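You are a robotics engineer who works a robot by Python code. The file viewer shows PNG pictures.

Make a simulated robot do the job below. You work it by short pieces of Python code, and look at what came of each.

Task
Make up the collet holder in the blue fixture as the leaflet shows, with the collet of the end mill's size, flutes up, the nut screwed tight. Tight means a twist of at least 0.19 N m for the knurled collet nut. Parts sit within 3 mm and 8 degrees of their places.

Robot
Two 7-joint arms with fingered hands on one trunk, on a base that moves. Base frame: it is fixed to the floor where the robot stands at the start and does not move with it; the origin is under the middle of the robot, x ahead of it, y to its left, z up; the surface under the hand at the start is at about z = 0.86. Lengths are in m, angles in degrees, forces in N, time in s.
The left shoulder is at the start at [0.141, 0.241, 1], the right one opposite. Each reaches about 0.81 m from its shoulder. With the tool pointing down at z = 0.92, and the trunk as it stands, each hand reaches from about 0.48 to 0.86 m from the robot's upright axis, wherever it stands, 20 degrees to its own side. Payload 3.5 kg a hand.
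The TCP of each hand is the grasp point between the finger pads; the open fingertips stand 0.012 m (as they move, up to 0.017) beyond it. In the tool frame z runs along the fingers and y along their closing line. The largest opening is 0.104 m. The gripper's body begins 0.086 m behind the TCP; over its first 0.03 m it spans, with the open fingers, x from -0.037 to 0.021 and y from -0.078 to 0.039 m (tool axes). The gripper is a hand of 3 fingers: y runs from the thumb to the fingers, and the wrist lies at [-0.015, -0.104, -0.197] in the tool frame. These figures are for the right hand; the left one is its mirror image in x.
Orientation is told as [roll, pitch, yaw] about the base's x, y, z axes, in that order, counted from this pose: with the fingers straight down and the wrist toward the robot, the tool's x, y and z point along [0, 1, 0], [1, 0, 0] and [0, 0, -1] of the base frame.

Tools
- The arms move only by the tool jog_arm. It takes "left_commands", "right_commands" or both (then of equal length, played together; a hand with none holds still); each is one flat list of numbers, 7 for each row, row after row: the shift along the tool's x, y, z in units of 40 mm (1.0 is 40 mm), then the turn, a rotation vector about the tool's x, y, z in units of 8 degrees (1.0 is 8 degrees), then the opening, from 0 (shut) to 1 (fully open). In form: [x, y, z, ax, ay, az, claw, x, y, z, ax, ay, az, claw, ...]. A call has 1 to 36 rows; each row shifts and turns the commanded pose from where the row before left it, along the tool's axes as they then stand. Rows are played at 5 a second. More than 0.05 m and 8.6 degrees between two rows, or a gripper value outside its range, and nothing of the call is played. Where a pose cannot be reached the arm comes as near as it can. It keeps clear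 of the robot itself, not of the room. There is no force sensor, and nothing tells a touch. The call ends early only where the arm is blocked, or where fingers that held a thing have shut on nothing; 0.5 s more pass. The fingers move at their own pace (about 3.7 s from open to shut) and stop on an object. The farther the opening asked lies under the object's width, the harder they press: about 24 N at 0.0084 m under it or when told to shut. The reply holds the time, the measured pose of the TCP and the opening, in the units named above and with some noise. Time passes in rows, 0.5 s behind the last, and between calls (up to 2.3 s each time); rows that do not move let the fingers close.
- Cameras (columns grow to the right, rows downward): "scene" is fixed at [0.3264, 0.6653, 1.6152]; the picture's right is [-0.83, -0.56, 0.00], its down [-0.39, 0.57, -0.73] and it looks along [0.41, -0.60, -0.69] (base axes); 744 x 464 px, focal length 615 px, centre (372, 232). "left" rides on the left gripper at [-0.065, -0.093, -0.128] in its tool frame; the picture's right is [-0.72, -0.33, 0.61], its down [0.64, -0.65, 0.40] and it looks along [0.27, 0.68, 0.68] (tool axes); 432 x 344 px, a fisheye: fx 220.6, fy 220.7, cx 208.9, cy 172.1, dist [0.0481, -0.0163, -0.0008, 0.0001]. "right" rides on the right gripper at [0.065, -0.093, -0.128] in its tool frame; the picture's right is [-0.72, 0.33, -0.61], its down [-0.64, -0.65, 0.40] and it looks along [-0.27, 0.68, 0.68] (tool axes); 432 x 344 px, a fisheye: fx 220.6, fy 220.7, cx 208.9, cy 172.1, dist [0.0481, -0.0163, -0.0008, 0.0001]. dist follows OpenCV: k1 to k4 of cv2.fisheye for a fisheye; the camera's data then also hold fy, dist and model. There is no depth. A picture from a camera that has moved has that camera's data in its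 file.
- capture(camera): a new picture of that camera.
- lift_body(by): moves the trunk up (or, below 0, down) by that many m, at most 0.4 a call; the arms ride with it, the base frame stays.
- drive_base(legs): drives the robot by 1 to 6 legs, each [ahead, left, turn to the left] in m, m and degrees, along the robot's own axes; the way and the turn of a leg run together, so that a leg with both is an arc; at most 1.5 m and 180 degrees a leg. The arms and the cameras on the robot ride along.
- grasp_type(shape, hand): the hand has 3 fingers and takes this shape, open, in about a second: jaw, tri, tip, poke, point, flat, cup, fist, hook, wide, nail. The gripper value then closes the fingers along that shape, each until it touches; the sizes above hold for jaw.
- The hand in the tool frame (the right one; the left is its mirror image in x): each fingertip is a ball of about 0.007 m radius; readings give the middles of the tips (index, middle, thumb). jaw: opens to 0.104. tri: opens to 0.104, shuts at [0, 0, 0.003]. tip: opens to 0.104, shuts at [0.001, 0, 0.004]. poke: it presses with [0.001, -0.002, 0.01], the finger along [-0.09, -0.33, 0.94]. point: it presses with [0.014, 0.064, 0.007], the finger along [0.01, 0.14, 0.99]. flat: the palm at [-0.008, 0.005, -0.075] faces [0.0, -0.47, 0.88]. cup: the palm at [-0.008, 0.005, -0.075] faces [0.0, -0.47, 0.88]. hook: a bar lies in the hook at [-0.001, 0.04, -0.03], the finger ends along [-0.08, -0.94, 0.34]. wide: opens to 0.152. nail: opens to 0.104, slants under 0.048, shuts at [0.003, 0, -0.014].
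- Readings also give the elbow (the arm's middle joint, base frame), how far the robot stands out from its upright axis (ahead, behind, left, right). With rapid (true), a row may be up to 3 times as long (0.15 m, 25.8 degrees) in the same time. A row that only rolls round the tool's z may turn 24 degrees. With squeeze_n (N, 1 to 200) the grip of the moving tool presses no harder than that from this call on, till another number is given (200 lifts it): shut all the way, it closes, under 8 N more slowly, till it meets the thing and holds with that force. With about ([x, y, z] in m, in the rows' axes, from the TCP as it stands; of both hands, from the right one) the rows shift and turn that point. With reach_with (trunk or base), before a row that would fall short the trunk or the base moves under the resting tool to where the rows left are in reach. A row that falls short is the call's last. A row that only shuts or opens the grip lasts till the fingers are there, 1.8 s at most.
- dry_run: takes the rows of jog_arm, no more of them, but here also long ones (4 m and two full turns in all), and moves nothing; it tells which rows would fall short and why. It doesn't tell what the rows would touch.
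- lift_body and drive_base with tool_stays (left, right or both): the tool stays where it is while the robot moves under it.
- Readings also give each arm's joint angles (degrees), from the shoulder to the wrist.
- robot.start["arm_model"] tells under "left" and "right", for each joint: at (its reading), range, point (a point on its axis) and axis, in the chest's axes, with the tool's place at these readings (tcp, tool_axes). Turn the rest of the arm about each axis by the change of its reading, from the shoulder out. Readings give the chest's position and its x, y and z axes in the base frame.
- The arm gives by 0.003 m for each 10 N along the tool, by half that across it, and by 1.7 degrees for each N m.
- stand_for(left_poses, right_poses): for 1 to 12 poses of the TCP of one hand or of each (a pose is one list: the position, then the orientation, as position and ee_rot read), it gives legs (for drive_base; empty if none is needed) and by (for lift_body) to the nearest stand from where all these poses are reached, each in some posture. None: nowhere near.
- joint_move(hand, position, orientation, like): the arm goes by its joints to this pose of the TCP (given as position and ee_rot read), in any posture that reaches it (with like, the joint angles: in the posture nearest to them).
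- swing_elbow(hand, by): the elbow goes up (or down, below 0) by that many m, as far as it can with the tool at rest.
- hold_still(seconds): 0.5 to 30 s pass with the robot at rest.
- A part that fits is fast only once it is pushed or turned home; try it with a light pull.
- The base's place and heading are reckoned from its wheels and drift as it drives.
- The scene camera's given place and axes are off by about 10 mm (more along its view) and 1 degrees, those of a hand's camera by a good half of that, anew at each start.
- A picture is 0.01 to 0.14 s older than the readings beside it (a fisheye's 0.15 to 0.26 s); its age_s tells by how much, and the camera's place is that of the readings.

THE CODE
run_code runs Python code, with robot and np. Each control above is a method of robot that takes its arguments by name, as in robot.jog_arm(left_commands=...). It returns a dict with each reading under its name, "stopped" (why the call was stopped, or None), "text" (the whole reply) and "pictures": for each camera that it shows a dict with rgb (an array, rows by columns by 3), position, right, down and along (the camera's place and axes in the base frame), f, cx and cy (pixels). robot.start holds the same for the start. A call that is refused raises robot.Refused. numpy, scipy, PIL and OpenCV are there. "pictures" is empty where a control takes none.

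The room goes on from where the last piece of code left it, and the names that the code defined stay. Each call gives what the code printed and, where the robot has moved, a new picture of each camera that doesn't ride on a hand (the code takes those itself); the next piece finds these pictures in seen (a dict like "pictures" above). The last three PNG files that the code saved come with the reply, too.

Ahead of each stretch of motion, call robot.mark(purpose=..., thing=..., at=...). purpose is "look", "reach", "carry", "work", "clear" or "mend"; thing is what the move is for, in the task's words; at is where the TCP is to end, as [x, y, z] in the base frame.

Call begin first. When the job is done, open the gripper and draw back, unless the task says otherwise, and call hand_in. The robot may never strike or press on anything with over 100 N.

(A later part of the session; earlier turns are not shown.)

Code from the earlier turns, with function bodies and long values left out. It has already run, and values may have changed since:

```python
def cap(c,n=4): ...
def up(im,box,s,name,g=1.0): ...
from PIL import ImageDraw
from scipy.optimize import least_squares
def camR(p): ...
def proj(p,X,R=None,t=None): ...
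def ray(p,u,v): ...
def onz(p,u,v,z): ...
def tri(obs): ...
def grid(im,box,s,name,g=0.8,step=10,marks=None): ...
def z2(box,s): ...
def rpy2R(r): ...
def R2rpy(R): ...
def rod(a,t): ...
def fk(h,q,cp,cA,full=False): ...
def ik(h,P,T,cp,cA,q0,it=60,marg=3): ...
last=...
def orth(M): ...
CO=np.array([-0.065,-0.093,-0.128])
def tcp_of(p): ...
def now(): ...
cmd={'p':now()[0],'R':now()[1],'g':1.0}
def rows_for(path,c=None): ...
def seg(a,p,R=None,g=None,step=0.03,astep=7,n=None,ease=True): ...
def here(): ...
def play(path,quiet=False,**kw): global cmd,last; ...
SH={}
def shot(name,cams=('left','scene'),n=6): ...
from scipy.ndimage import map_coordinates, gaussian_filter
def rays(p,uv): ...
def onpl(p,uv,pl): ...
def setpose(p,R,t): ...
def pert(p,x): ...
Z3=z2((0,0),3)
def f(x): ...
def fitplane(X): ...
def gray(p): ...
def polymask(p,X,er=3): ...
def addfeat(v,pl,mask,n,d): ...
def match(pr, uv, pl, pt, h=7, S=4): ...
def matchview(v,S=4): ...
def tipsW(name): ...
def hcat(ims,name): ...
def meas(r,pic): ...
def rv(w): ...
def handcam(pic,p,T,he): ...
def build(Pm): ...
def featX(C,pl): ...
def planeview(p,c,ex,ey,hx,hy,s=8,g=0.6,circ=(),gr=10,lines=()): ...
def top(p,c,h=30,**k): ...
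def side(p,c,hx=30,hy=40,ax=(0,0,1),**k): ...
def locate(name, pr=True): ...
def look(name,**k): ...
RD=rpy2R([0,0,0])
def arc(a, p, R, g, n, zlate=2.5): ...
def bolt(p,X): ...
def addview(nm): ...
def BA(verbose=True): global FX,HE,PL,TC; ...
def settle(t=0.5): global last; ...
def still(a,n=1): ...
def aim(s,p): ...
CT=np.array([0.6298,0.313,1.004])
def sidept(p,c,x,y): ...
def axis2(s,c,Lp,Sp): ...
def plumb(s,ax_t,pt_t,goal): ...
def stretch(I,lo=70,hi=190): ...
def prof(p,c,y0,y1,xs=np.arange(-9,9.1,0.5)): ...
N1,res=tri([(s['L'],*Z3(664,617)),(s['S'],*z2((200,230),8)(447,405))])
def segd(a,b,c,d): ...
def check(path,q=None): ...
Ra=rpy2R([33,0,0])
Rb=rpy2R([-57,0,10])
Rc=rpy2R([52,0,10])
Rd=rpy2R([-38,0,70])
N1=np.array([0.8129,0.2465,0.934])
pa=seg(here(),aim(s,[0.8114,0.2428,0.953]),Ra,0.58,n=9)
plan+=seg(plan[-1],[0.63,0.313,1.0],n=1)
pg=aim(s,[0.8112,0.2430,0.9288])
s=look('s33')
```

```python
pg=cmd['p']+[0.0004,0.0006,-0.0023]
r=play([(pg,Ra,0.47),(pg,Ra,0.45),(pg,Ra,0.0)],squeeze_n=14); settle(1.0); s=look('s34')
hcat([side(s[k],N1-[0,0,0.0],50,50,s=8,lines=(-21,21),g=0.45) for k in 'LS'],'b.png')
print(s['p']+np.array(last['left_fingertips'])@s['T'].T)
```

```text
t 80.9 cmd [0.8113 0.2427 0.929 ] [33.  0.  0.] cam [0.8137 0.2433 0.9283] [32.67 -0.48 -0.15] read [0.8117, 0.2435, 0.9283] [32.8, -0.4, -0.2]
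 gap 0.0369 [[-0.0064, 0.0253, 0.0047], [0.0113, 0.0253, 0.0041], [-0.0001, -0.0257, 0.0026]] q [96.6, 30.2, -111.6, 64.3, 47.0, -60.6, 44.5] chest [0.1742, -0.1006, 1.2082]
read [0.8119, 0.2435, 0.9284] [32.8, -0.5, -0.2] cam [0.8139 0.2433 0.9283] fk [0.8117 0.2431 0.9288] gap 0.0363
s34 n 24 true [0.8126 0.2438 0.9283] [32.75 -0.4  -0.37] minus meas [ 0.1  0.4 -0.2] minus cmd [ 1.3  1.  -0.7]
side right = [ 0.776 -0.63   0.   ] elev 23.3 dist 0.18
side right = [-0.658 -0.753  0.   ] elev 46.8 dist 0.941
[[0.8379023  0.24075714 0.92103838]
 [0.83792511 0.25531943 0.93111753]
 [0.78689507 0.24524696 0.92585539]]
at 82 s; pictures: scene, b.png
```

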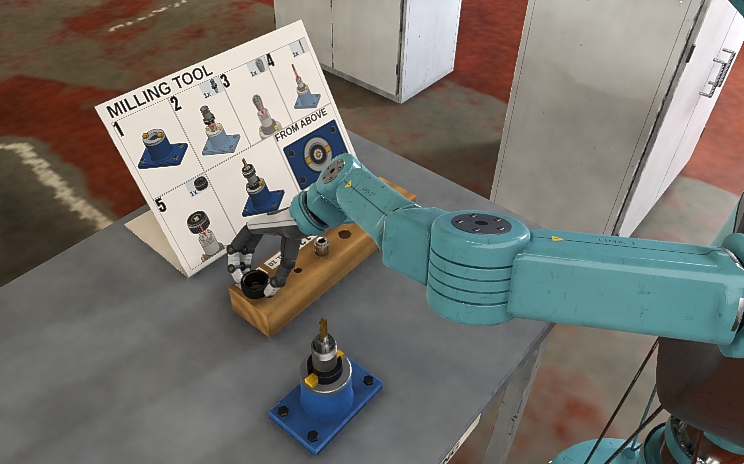

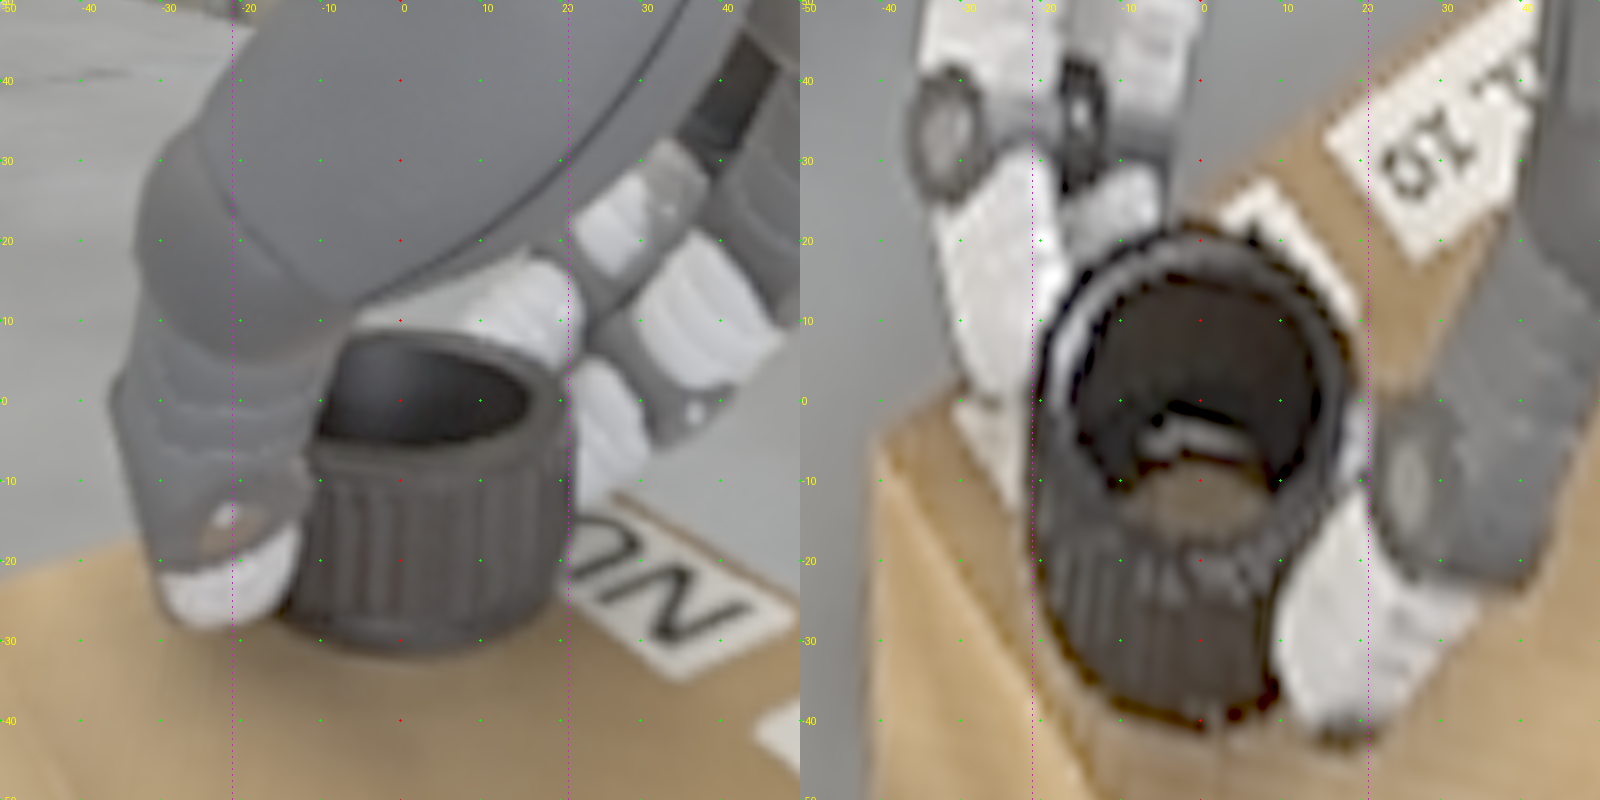

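```python
r=play(seg(here(),cmd['p']+[0,0,0.018],n=4)); settle(1.0); s=look('s35')
from scipy.spatial import ConvexHull
NH=0.0215
RINGS=[(0.0198,0),(0.0210,0.0012),(0.0210,0.0165),(0.0203,0.0195),(0.0185,NH)]   # from the mouth to the head
def nutpts(c,ax,rings=RINGS,n=72):
    u=np.cross(ax,[0.9,0.3,0.31]); u/=np.linalg.norm(u); w=np.cross(ax,u); t=np.linspace(0,2*np.pi,n,endpoint=False)
    return np.vstack([c+ax*(h-NH/2)+r_*(np.outer(np.cos(t),u)+np.outer(np.sin(t),w)) for r_,h in rings])
def fitnut(s,c,ax,name='c.png',keys='LS',its=4,rng=5):
    c=np.array(c,float); ax=np.array(ax,float)/np.linalg.norm(ax)
    for it in range(its):
        E={}
        for k in keys:
            p=s[k]; g=p['rgb'].max(2); uv=proj(p,nutpts(c,ax)); h=ConvexHull(uv); P=uv[h.vertices]; P=np.vstack([P,P[0]])
            L=np.r_[0,np.cumsum(np.linalg.norm(np.diff(P,axis=0),axis=1))]; at=lambda l:np.c_[np.interp(l%L[-1],L,P[:,0]),np.interp(l%L[-1],L,P[:,1])]
            l=np.linspace(0,L[-1],90,endpoint=False); Q=at(l); T=at(l+1)-at(l-1); Nn=np.c_[T[:,1],-T[:,0]]; Nn/=np.linalg.norm(Nn,axis=1)[:,None]; E[k]=[]
            R_=rng if it<2 else 2.5; ts=np.arange(-R_,R_+.01,0.1)
            for q,n_ in zip(Q,Nn):
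                v=map_coordinates(g,[q[1]+ts*n_[1],q[0]+ts*n_[0]],order=1); d=v[10:]-v[:-10]; i=int(np.argmax(d))+5
                lo=v[max(0,i-15)]; hi=v[min(len(v)-1,i+15)]
                if lo<42 and hi>62 and 5<i<len(v)-6:
                    j0=max(0,i-15); j=j0+np.argmax(v[j0:]>(lo+hi)/2); E[k].append(q+n_*(ts[j]-0.05))
            E[k]=np.array(E[k]).reshape(-1,2)
        def f(x):
            a=rv(x[3:6])@ax; res=[]
            for k in keys:
                h=ConvexHull(proj(s[k],nutpts(c+x[:3],a))); res.append((E[k]@h.equations[:,:2].T+h.equations[:,2]).max(1)/0.25)
            return np.concatenate(res+[x[3:6]/0.5,x[:3]/0.02])
        so=least_squares(f,np.zeros(6),loss='cauchy',x_scale=[.001]*3+[.05]*3,diff_step=None); c=c+so.x[:3]; ax=rv(so.x[3:])@ax
    ims=[]
    for k in keys:
        m=proj(s[k],c)[0].astype(int); hw=45 if k=='L' else 28; box=(m[0]-hw,m[1]-hw,m[0]+hw,m[1]+hw); sc=350/hw
        I=up(s[k]['rgb'],box,sc,None,0.45); D=ImageDraw.Draw(I)
        for pts,col in((proj(s[k],nutpts(c,ax,[RINGS[0],RINGS[-1],(0.0155,0),(0.0105,NH)],40)),(255,0,255)),(E[k],(0,255,0))):
            for u,v in pts: X=(u+.5-box[0])*sc;Y=(v+.5-box[1])*sc; D.ellipse([X-1,Y-1,X+1,Y+1],fill=col)
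        ims.append(I)
    hcat(ims,name); print('nut',c.round(4),'axis',ax.round(3),'n',[len(E[k]) for k in keys],'med',np.median(np.abs(so.fun[:-6])).round(2)*0.25,'in hand',(s['T'].T@(c-s['p'])).round(4),(s['T'].T@ax).round(3))
    return c,ax
fitnut(SH['s33'],N1-[0,0,NH/2],[0,0,-1],'a.png')
c,ax=fitnut(SH['s34'],N1-[0,0,NH/2],[0,0,-1],'b.png')
c,ax=fitnut(s,c+s['p']-SH['s34']['p'],ax,'c.png')
```

```text
t 83.2 cmd [0.8113 0.2427 0.947 ] [33.  0.  0.] cam [0.8127 0.2436 0.9451] [32.73 -0.06 -0.04] read [0.8111, 0.2453, 0.9438] [32.7, 0.0, -0.1]
 gap 0.0356 [[-0.0057, 0.0243, 0.0046], [0.011, 0.0237, 0.004], [0.0009, -0.0271, 0.0037]] q [98.2, 30.9, -110.8, 65.5, 48.3, -62.3, 42.8] chest [0.1745, -0.1004, 1.2081]
read [0.8108, 0.2438, 0.9454] [32.7, -0.1, -0.1] cam [0.8122 0.2434 0.9453] fk [0.8114 0.2444 0.9457] gap 0.0357
s35 n 24 true [0.8121 0.2437 0.9447] [32.73  0.04 -0.36] minus meas [ 0.6 -0.2 -0.7] minus cmd [ 0.8  1.  -2.2]
nut [0.8129 0.2467 0.9236] axis [ 0.117 -0.014 -0.993] n [33, 73] med 0.255 in hand [0.0003 0.002  0.0065] [-0.549  0.117  0.828]
nut [0.8143 0.2468 0.9237] axis [ 0.076 -0.026 -0.997] n [29, 69] med 0.1725 in hand [0.     0.0017 0.0055] [-0.561  0.069  0.825]
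nut [0.813 0.247 0.94 ] axis [ 0.063  0.017 -0.998] n [61, 68] med 0.2325 in hand [0.0002 0.0009 0.0058] [-0.525  0.064  0.849]
at 84 s; pictures: scene, a.png, b.png, c.png
```

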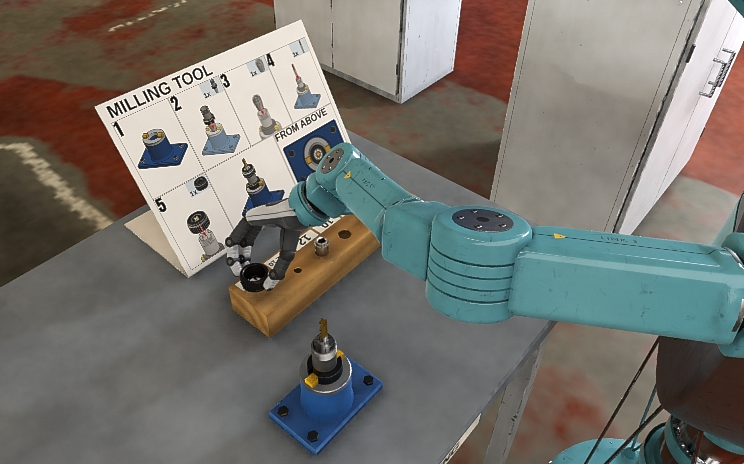

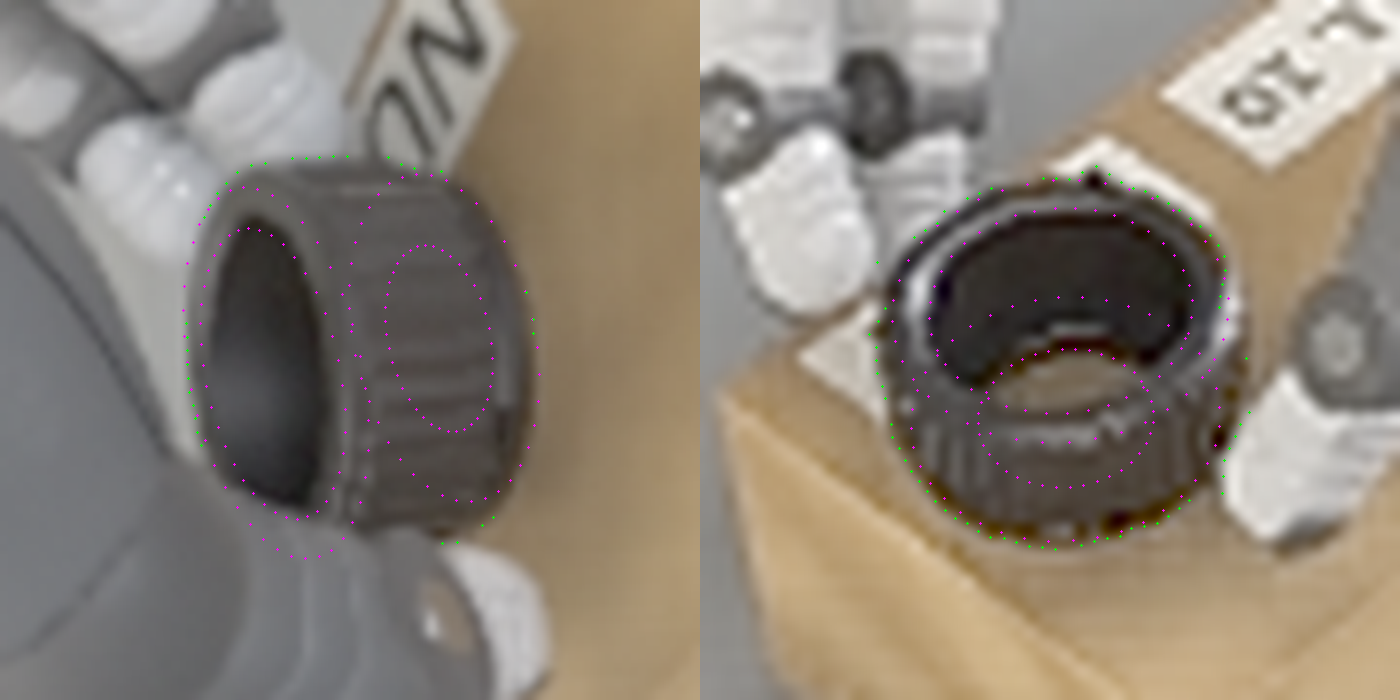

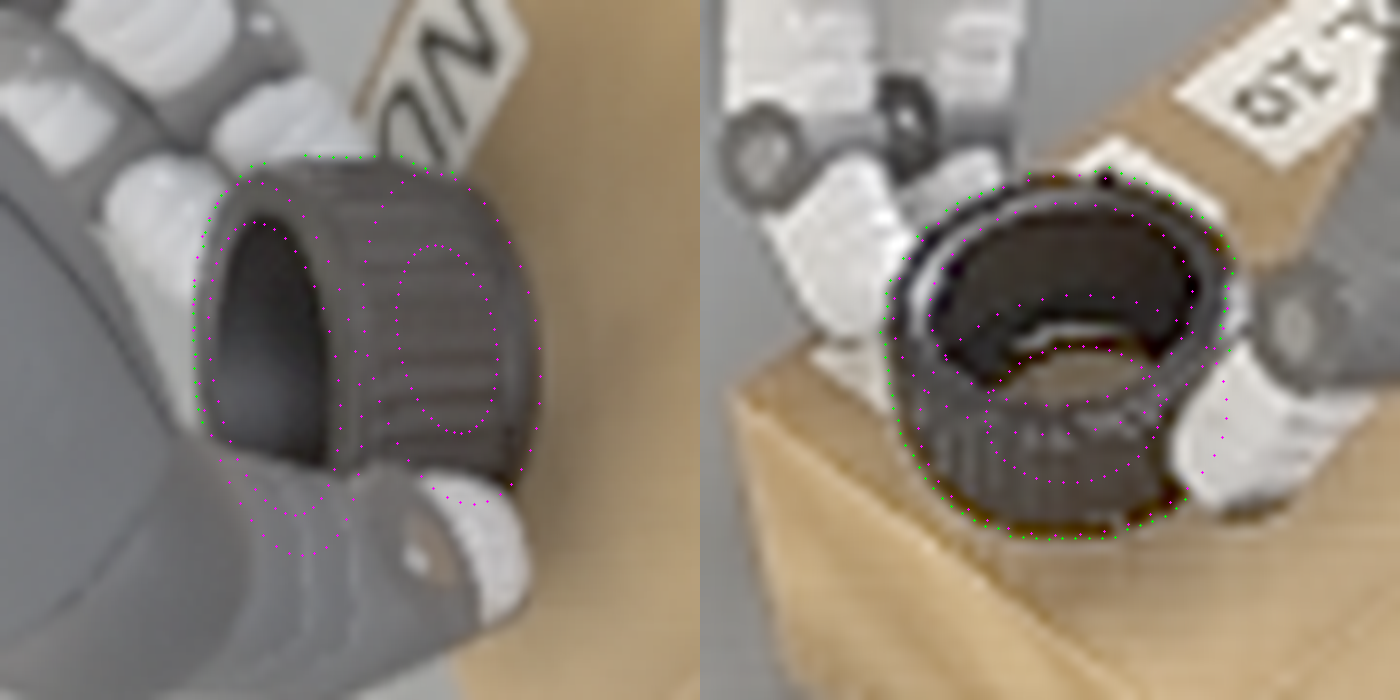

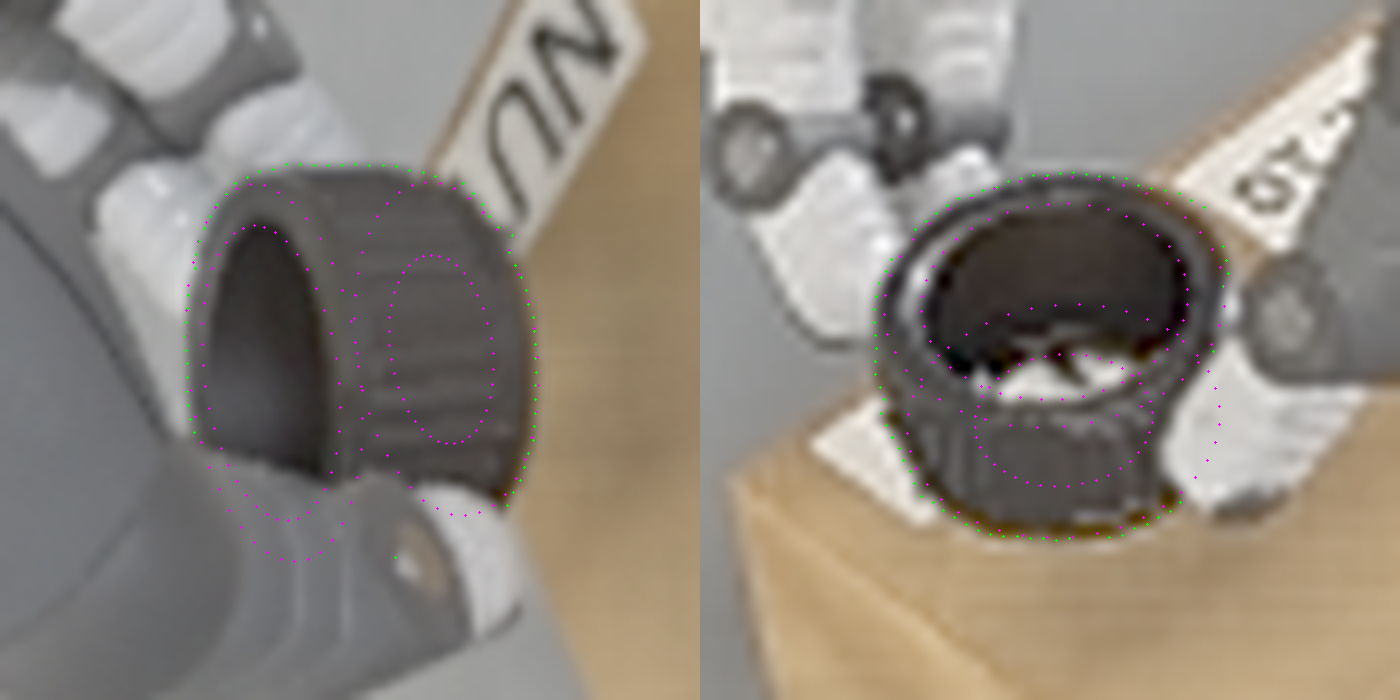

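```python
nin=np.array([0.0002,0.001,0.0058]); nax=SH['s34']['T'].T@np.array([0,0,-1.])
NB=np.array([0.63,0.06,0.881])
robot.mark(purpose='mend',thing='collet nut',at=[0.63,0.065,0.884])
pg=aim(s,NB+[0,0,0.014]-Rb@nin)
path=seg(here(),pg,Rb,n=20)
for i,q in enumerate(path):
    t=(i+1)/20; u=np.clip((t-0.45)/0.55,0,1); q[0][2]=cmd['p'][2]+0.03*np.sin(np.pi*min(1,t/0.9))**2+(pg[2]-cmd['p'][2])*u*u*(3-2*u)
check(path[1::2])
r=play(path); settle(); s=look('s36'); up(s['left']['rgb'],None,3,'a.png',0.6)
c,ax=fitnut(s,s['p']+s['T']@nin,s['T']@nax,'c.png',keys='L')
```

```text
[0.806 0.238 0.951] [30. -0.  0.] e 0.0 q [  99.   32. -110.   68.   49.  -63.   44.] forearm 0.167 hand 0.188 cam [0.704 0.114 1.033] wr [0.7  0.15 1.13] elz 1.2
[0.792 0.224 0.959] [24. -1.  1.] e 0.0 q [ 100.   37. -108.   75.   52.  -63.   47.] forearm 0.172 hand 0.182 cam [0.69  0.11  1.054] wr [0.69 0.16 1.14] elz 1.21
[0.772 0.204 0.969] [14. -1.  2.] e 0.0 q [ 101.   42. -104.   83.   55.  -62.   52.] forearm 0.176 hand 0.173 cam [0.67  0.107 1.082] wr [0.66 0.17 1.16] elz 1.21
[0.747 0.18  0.976] [ 1. -2.  3.] e 0.0001 q [ 100.   49. -101.   92.   58.  -58.   58.] forearm 0.176 hand 0.16 cam [0.644 0.106 1.105] wr [0.64 0.18 1.17] elz 1.21
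[0.719 0.153 0.975] [-12.  -2.   5.] e 0.0001 q [ 97.  56. -98. 100.  59. -51.  66.] forearm 0.168 hand 0.146 cam [0.615 0.109 1.115] wr [0.6  0.2  1.16] elz 1.2
[0.692 0.127 0.961] [-25.  -2.   7.] e 0.0 q [ 90.  61. -96. 107.  56. -40.  76.] forearm 0.15 hand 0.131 cam [0.586 0.113 1.106] wr [0.57 0.21 1.13] elz 1.18
[0.667 0.102 0.939] [-38.  -1.   8.] e 0.0 q [ 81.  65. -94. 111.  46. -29.  90.] forearm 0.138 hand 0.127 cam [0.558 0.118 1.082] wr [0.54 0.22 1.08] elz 1.16
[0.646 0.082 0.918] [-48.  -1.   9.] e 0.0 q [ 67.  65. -87. 112.  29. -20. 106.] forearm 0.147 hand 0.139 cam [0.535 0.12  1.054] wr [0.52 0.22 1.04] elz 1.13
[0.632 0.069 0.905] [-54.  -0.  10.] e 0.0001 q [ 54.  64. -77. 112.  16. -15. 118.] forearm 0.161 hand 0.151 cam [0.519 0.121 1.034] wr [0.5  0.22 1.01] elz 1.1
[0.627 0.064 0.901] [-57.   0.  10.] e 0.0 q [ 48.  64. -72. 112.  12. -13. 121.] forearm 0.166 hand 0.156 cam [0.513 0.121 1.027] wr [0.49 0.22 1.  ] elz 1.09
t 88.5 cmd [0.6273 0.0635 0.9006] [-57.   0.  10.] cam [0.6281 0.065  0.8989] [-56.88  -0.04  10.16] read [0.6278, 0.0659, 0.8994] [-56.8, 0.0, 10.2]
 gap 0.0356 [[-0.0057, 0.0242, 0.005], [0.011, 0.0237, 0.004], [0.0006, -0.0268, 0.0035]] q [45.7, 63.5, -69.9, 111.3, 14.2, -13.5, 117.6] chest [0.1742, -0.1003, 1.2088]
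read [0.6278, 0.0657, 0.8992] [-56.8, 0.0, 10.2] cam [0.6281 0.065  0.8987] fk [0.6271 0.0652 0.8986] gap 0.0355
s36 n 45 true [0.6274 0.0662 0.8991] [-56.81   0.09  10.24] minus meas [-0.3  0.8  0.3] minus cmd [ 0.   2.6 -1.5]
nut [0.6234 0.0648 0.9006] axis [ 0.141 -0.99  -0.024] n [46] med 0.055 in hand [-0.0016 -0.0041 -0.0002] [-0.527 -0.037  0.849]
at 89 s; pictures: scene, a.png, c.png
```

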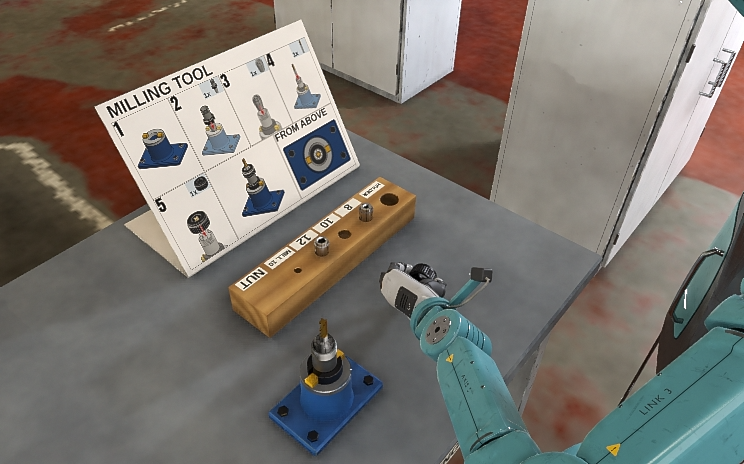

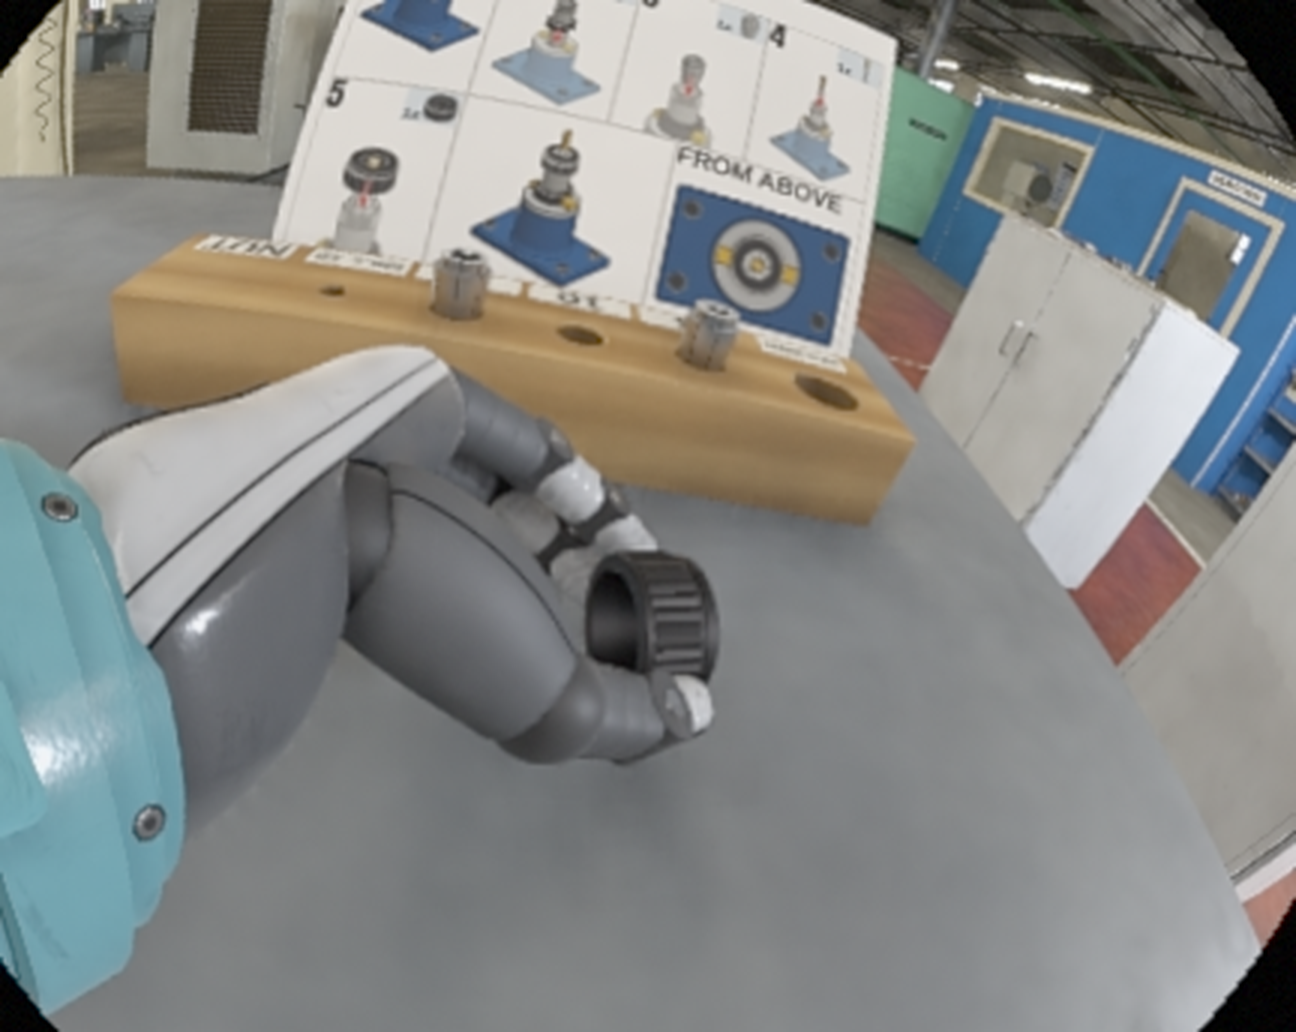

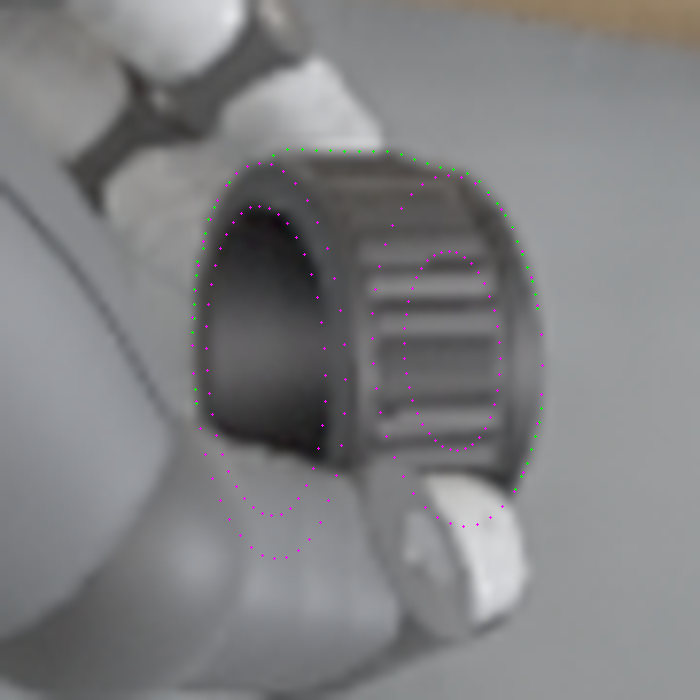

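```python
NH=0.022
RINGS[:]=[(0.0203,0),(0.0215,0.0012),(0.0215,0.017),(0.0208,0.020),(0.019,NH)]
p1=cmd['p'].copy(); Rb2=rpy2R([-57.7,0,10])
r=play([(p1+[0,0,-z],Rb2,0.0) for z in(0.003,0.007,0.011,0.0135,0.015)]); settle(); s=look('s37')
c,ax=fitnut(s,s['p']+s['T']@nin,s['T']@nax,'c.png',keys='L')
```

```text
t 90.2 cmd [0.6273 0.0635 0.8856] [-57.7   0.   10. ] cam [0.6296 0.0653 0.8839] [-57.85   0.16  10.16] read [0.6281, 0.0652, 0.8835] [-57.7, 0.1, 10.2]
 gap 0.0357 [[-0.0057, 0.0242, 0.005], [0.011, 0.0237, 0.004], [-0.0008, -0.0272, 0.0033]] q [42.0, 61.7, -67.6, 108.6, 12.0, -11.3, 117.9] chest [0.1742, -0.1004, 1.2088]
read [0.628, 0.065, 0.8835] [-57.7, 0.1, 10.2] cam [0.6295 0.0651 0.8839] fk [0.6271 0.0649 0.8842] gap 0.0357
s37 n 39 true [0.6275 0.0656 0.8839] [-57.7    0.18  10.28] minus meas [-0.7  0.6  0.1] minus cmd [ 0.1  2.1 -1.6]
nut [0.6252 0.0633 0.8834] axis [ 0.144 -0.989 -0.018] n [39] med 0.15 in hand [-0.0006 -0.0027  0.0019] [-0.519 -0.035  0.854]
at 91 s; pictures: scene, c.png
```

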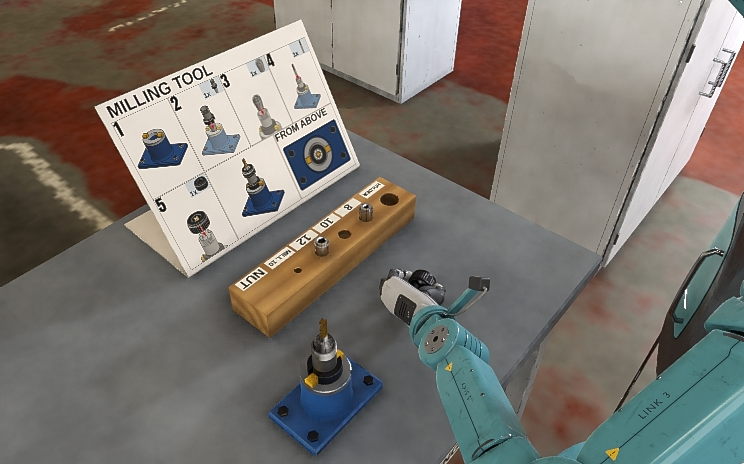

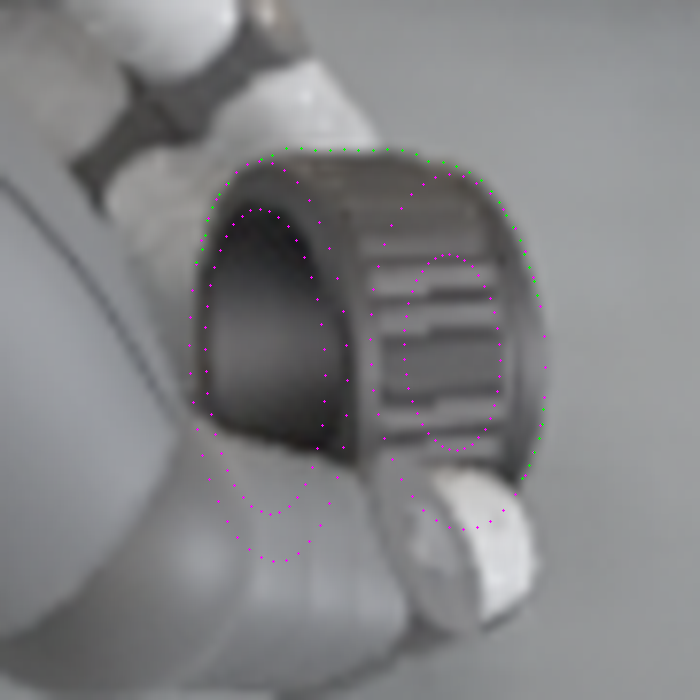

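```python
p1=cmd['p'].copy()
r=play([(p1,Rb2,0.40),(p1,Rb2,0.45),(p1,Rb2,0.52)]); settle(1.0); s=look('s38')
c,ax=fitnut(s,s['p']+s['T']@nin,s['T']@nax,'c.png',keys='L')
up(s['scene']['rgb'],(370,240,470,330),8,'a.png',0.6)
```

```text
t 92.3 cmd [0.6273 0.0635 0.8856] [-57.7   0.   10. ] cam [0.6293 0.0636 0.8834] [-57.83   0.08  10.17] read [0.6269, 0.0644, 0.883] [-57.7, 0.1, 10.2]
 gap 0.0518 [[-0.0062, 0.0335, 0.004], [0.0109, 0.0338, 0.0031], [0.0004, -0.0347, 0.0026]] q [41.8, 61.6, -67.5, 108.5, 11.9, -11.2, 117.9] chest [0.1742, -0.1004, 1.2088]
read [0.6269, 0.0644, 0.883] [-57.7, 0.1, 10.2] cam [0.6293 0.0636 0.8834] fk [0.6271 0.0653 0.8829] gap 0.0521
s38 n 40 true [0.6274 0.0656 0.8832] [-57.71   0.18  10.25] minus meas [-0.4  1.2  0.1] minus cmd [ 0.   2.1 -2.4]
nut [0.6304 0.0646 0.8831] axis [ 0.128 -0.992 -0.014] n [48] med 0.1425 in hand [-0.0008  0.0028  0.0014] [-0.521 -0.051  0.852]
at 93 s; pictures: scene, c.png, a.png
```

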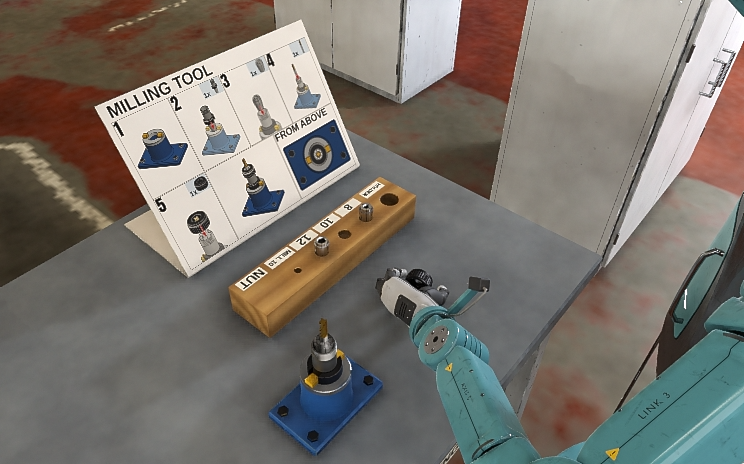

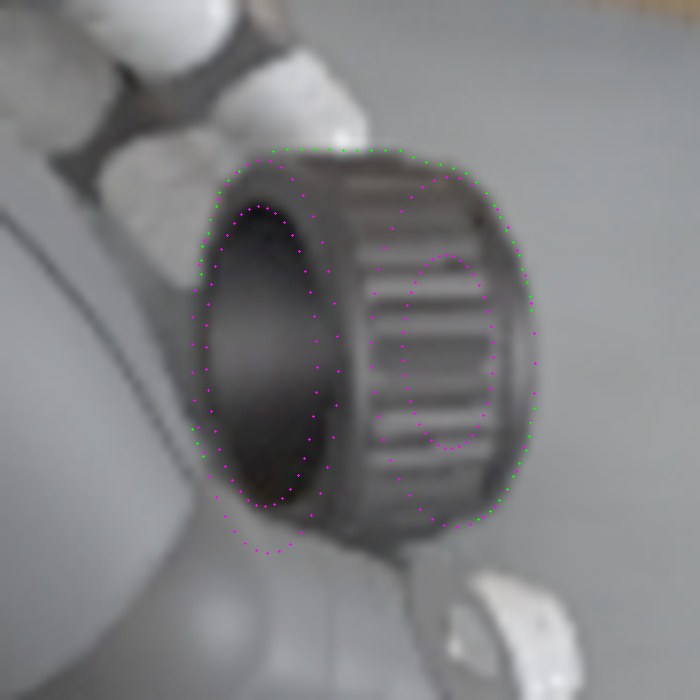

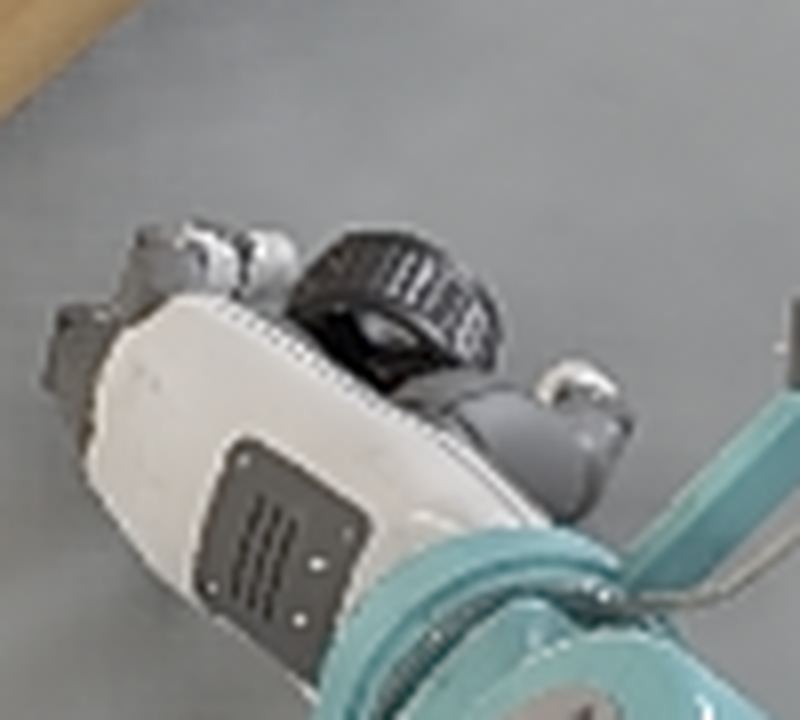

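```python
NB=np.array([0.632,0.0635,0.8815])
robot.mark(purpose='mend',thing='collet nut',at=[0.631,0.06,0.883])
Rm=rpy2R([25,0,9])
pg=aim(s,NB-Rm@[0.0015,0.001,0.004])
path=seg(here(),pg,Rm,0.62,n=16); path=[(p,R,0.62) for p,R,g in path]
r=play(path); settle(); s=look('s39'); up(s['left']['rgb'],None,3,'a.png',0.6)
c,ax=fitnut(s,NB,ax,'c.png')
```

```text
t 96.9 cmd [0.6314 0.0583 0.8868] [25.  0.  9.] cam [0.6336 0.0585 0.8844] [24.99 -0.12  9.05] read [0.6322, 0.0586, 0.8853] [25.2, -0.2, 9.1]
 gap 0.0642 [[-0.0058, 0.0392, 0.0035], [0.0105, 0.0395, 0.0038], [0.0002, -0.0403, 0.0029]] q [84.1, 24.2, -100.1, 103.2, 36.9, -101.0, 82.7] chest [0.1736, -0.0998, 1.2079]
read [0.632, 0.0584, 0.8852] [24.9, -0.1, 9.0] cam [0.6334 0.0583 0.8843] fk [0.6301 0.0596 0.8851] gap 0.0642
s39 n 41 true [0.6306 0.0583 0.8851] [25.   -0.14  8.87] minus meas [-1.2 -0.5  0.2] minus cmd [-0.8  0.  -1.8]
nut [0.6336 0.0626 0.8804] axis [ 0.181 -0.982 -0.053] n [21, 46] med 0.1425 in hand [0.0015 0.0036 0.0059] [-0.927  0.027 -0.374]
at 97 s; pictures: scene, a.png, c.png
```

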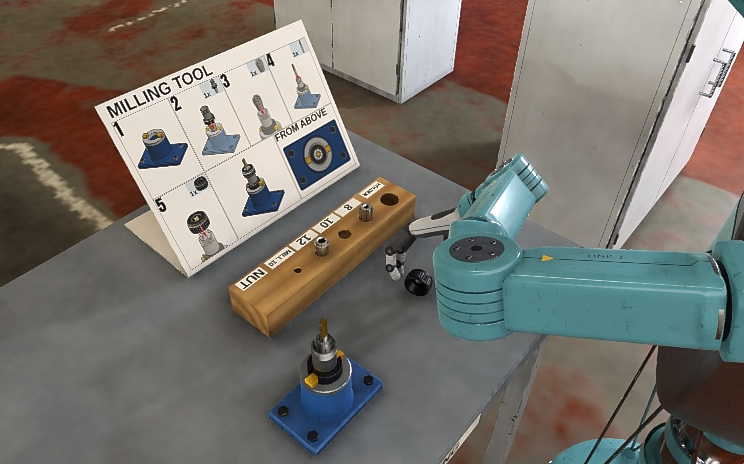

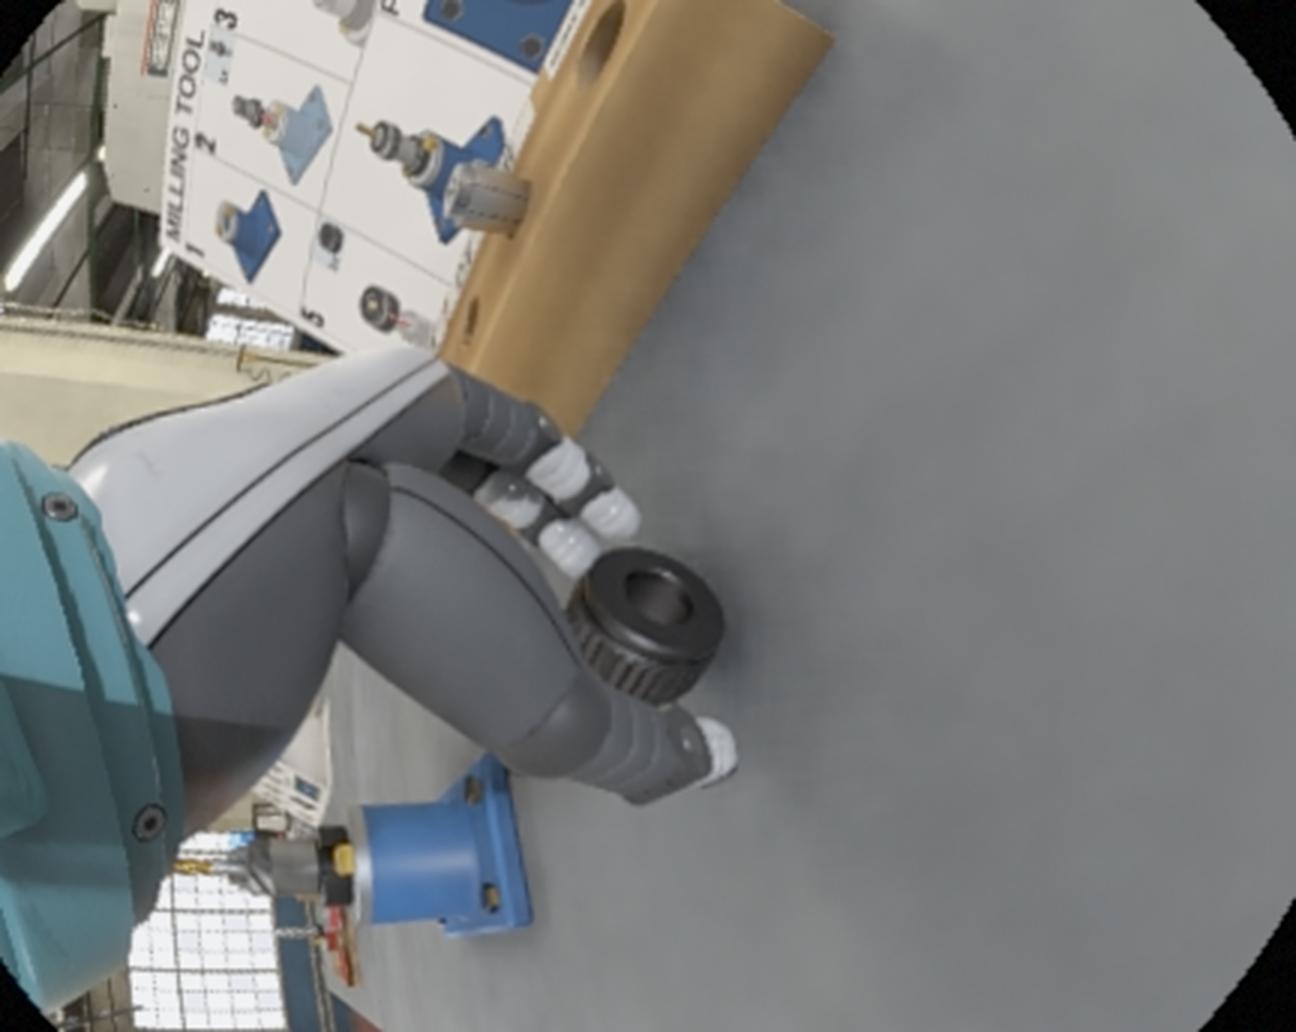

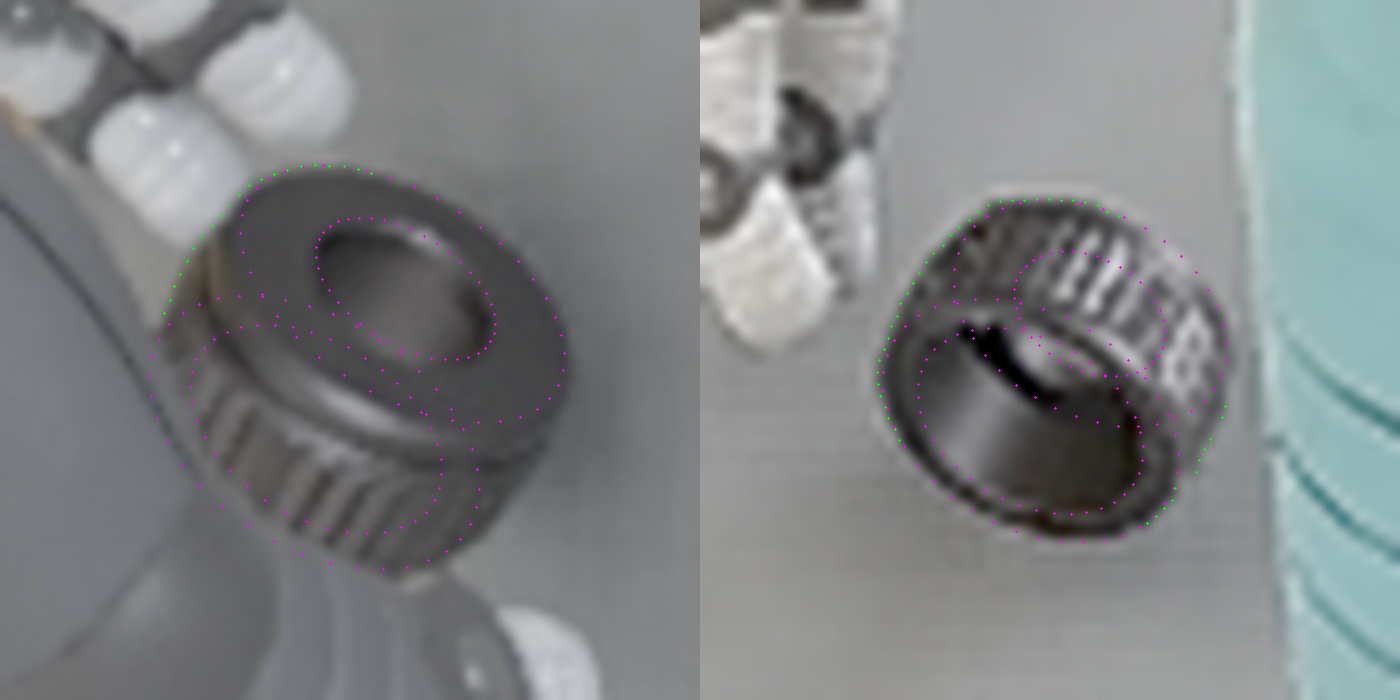

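```python
NB=np.array([0.6336,0.0626,0.881])
pg=aim(s,NB-Rc@[0.0004,0.001,0.0033])
r=play(seg(here(),pg,Rc,0.52,n=8)); settle(); s=look('s40'); up(s['left']['rgb'],None,3,'a.png',0.6)
c,ax=fitnut(s,NB,ax,'c.png')
```

```text
t 99.3 cmd [0.6339 0.0596 0.8845] [52.  0. 10.] cam [0.6342 0.0605 0.8816] [51.81  0.04 10.21] read [0.633, 0.0601, 0.8828] [51.9, 0.1, 10.1]
 gap 0.0539 [[-0.0058, 0.034, 0.0044], [0.0113, 0.0341, 0.0038], [-0.0003, -0.0359, 0.0029]] q [84.2, 6.4, -109.9, 82.6, 38.7, -113.7, 71.8] chest [0.1752, -0.1011, 1.2064]
read [0.6331, 0.0602, 0.8827] [51.7, 0.1, 10.1] cam [0.6343 0.0607 0.8815] fk [0.6338 0.0611 0.8808] gap 0.0545
s40 n 37 true [0.6324 0.0598 0.8813] [51.82  0.15  9.94] minus meas [-1.3 -0.8 -0.4] minus cmd [-1.5  0.2 -3.2]
nut [0.6338 0.0626 0.8797] axis [ 0.212 -0.973 -0.096] n [27, 56] med 0.135 in hand [0.0004 0.0018 0.003 ] [-0.69   0.041 -0.723]
at 100 s; pictures: scene, a.png, c.png
```

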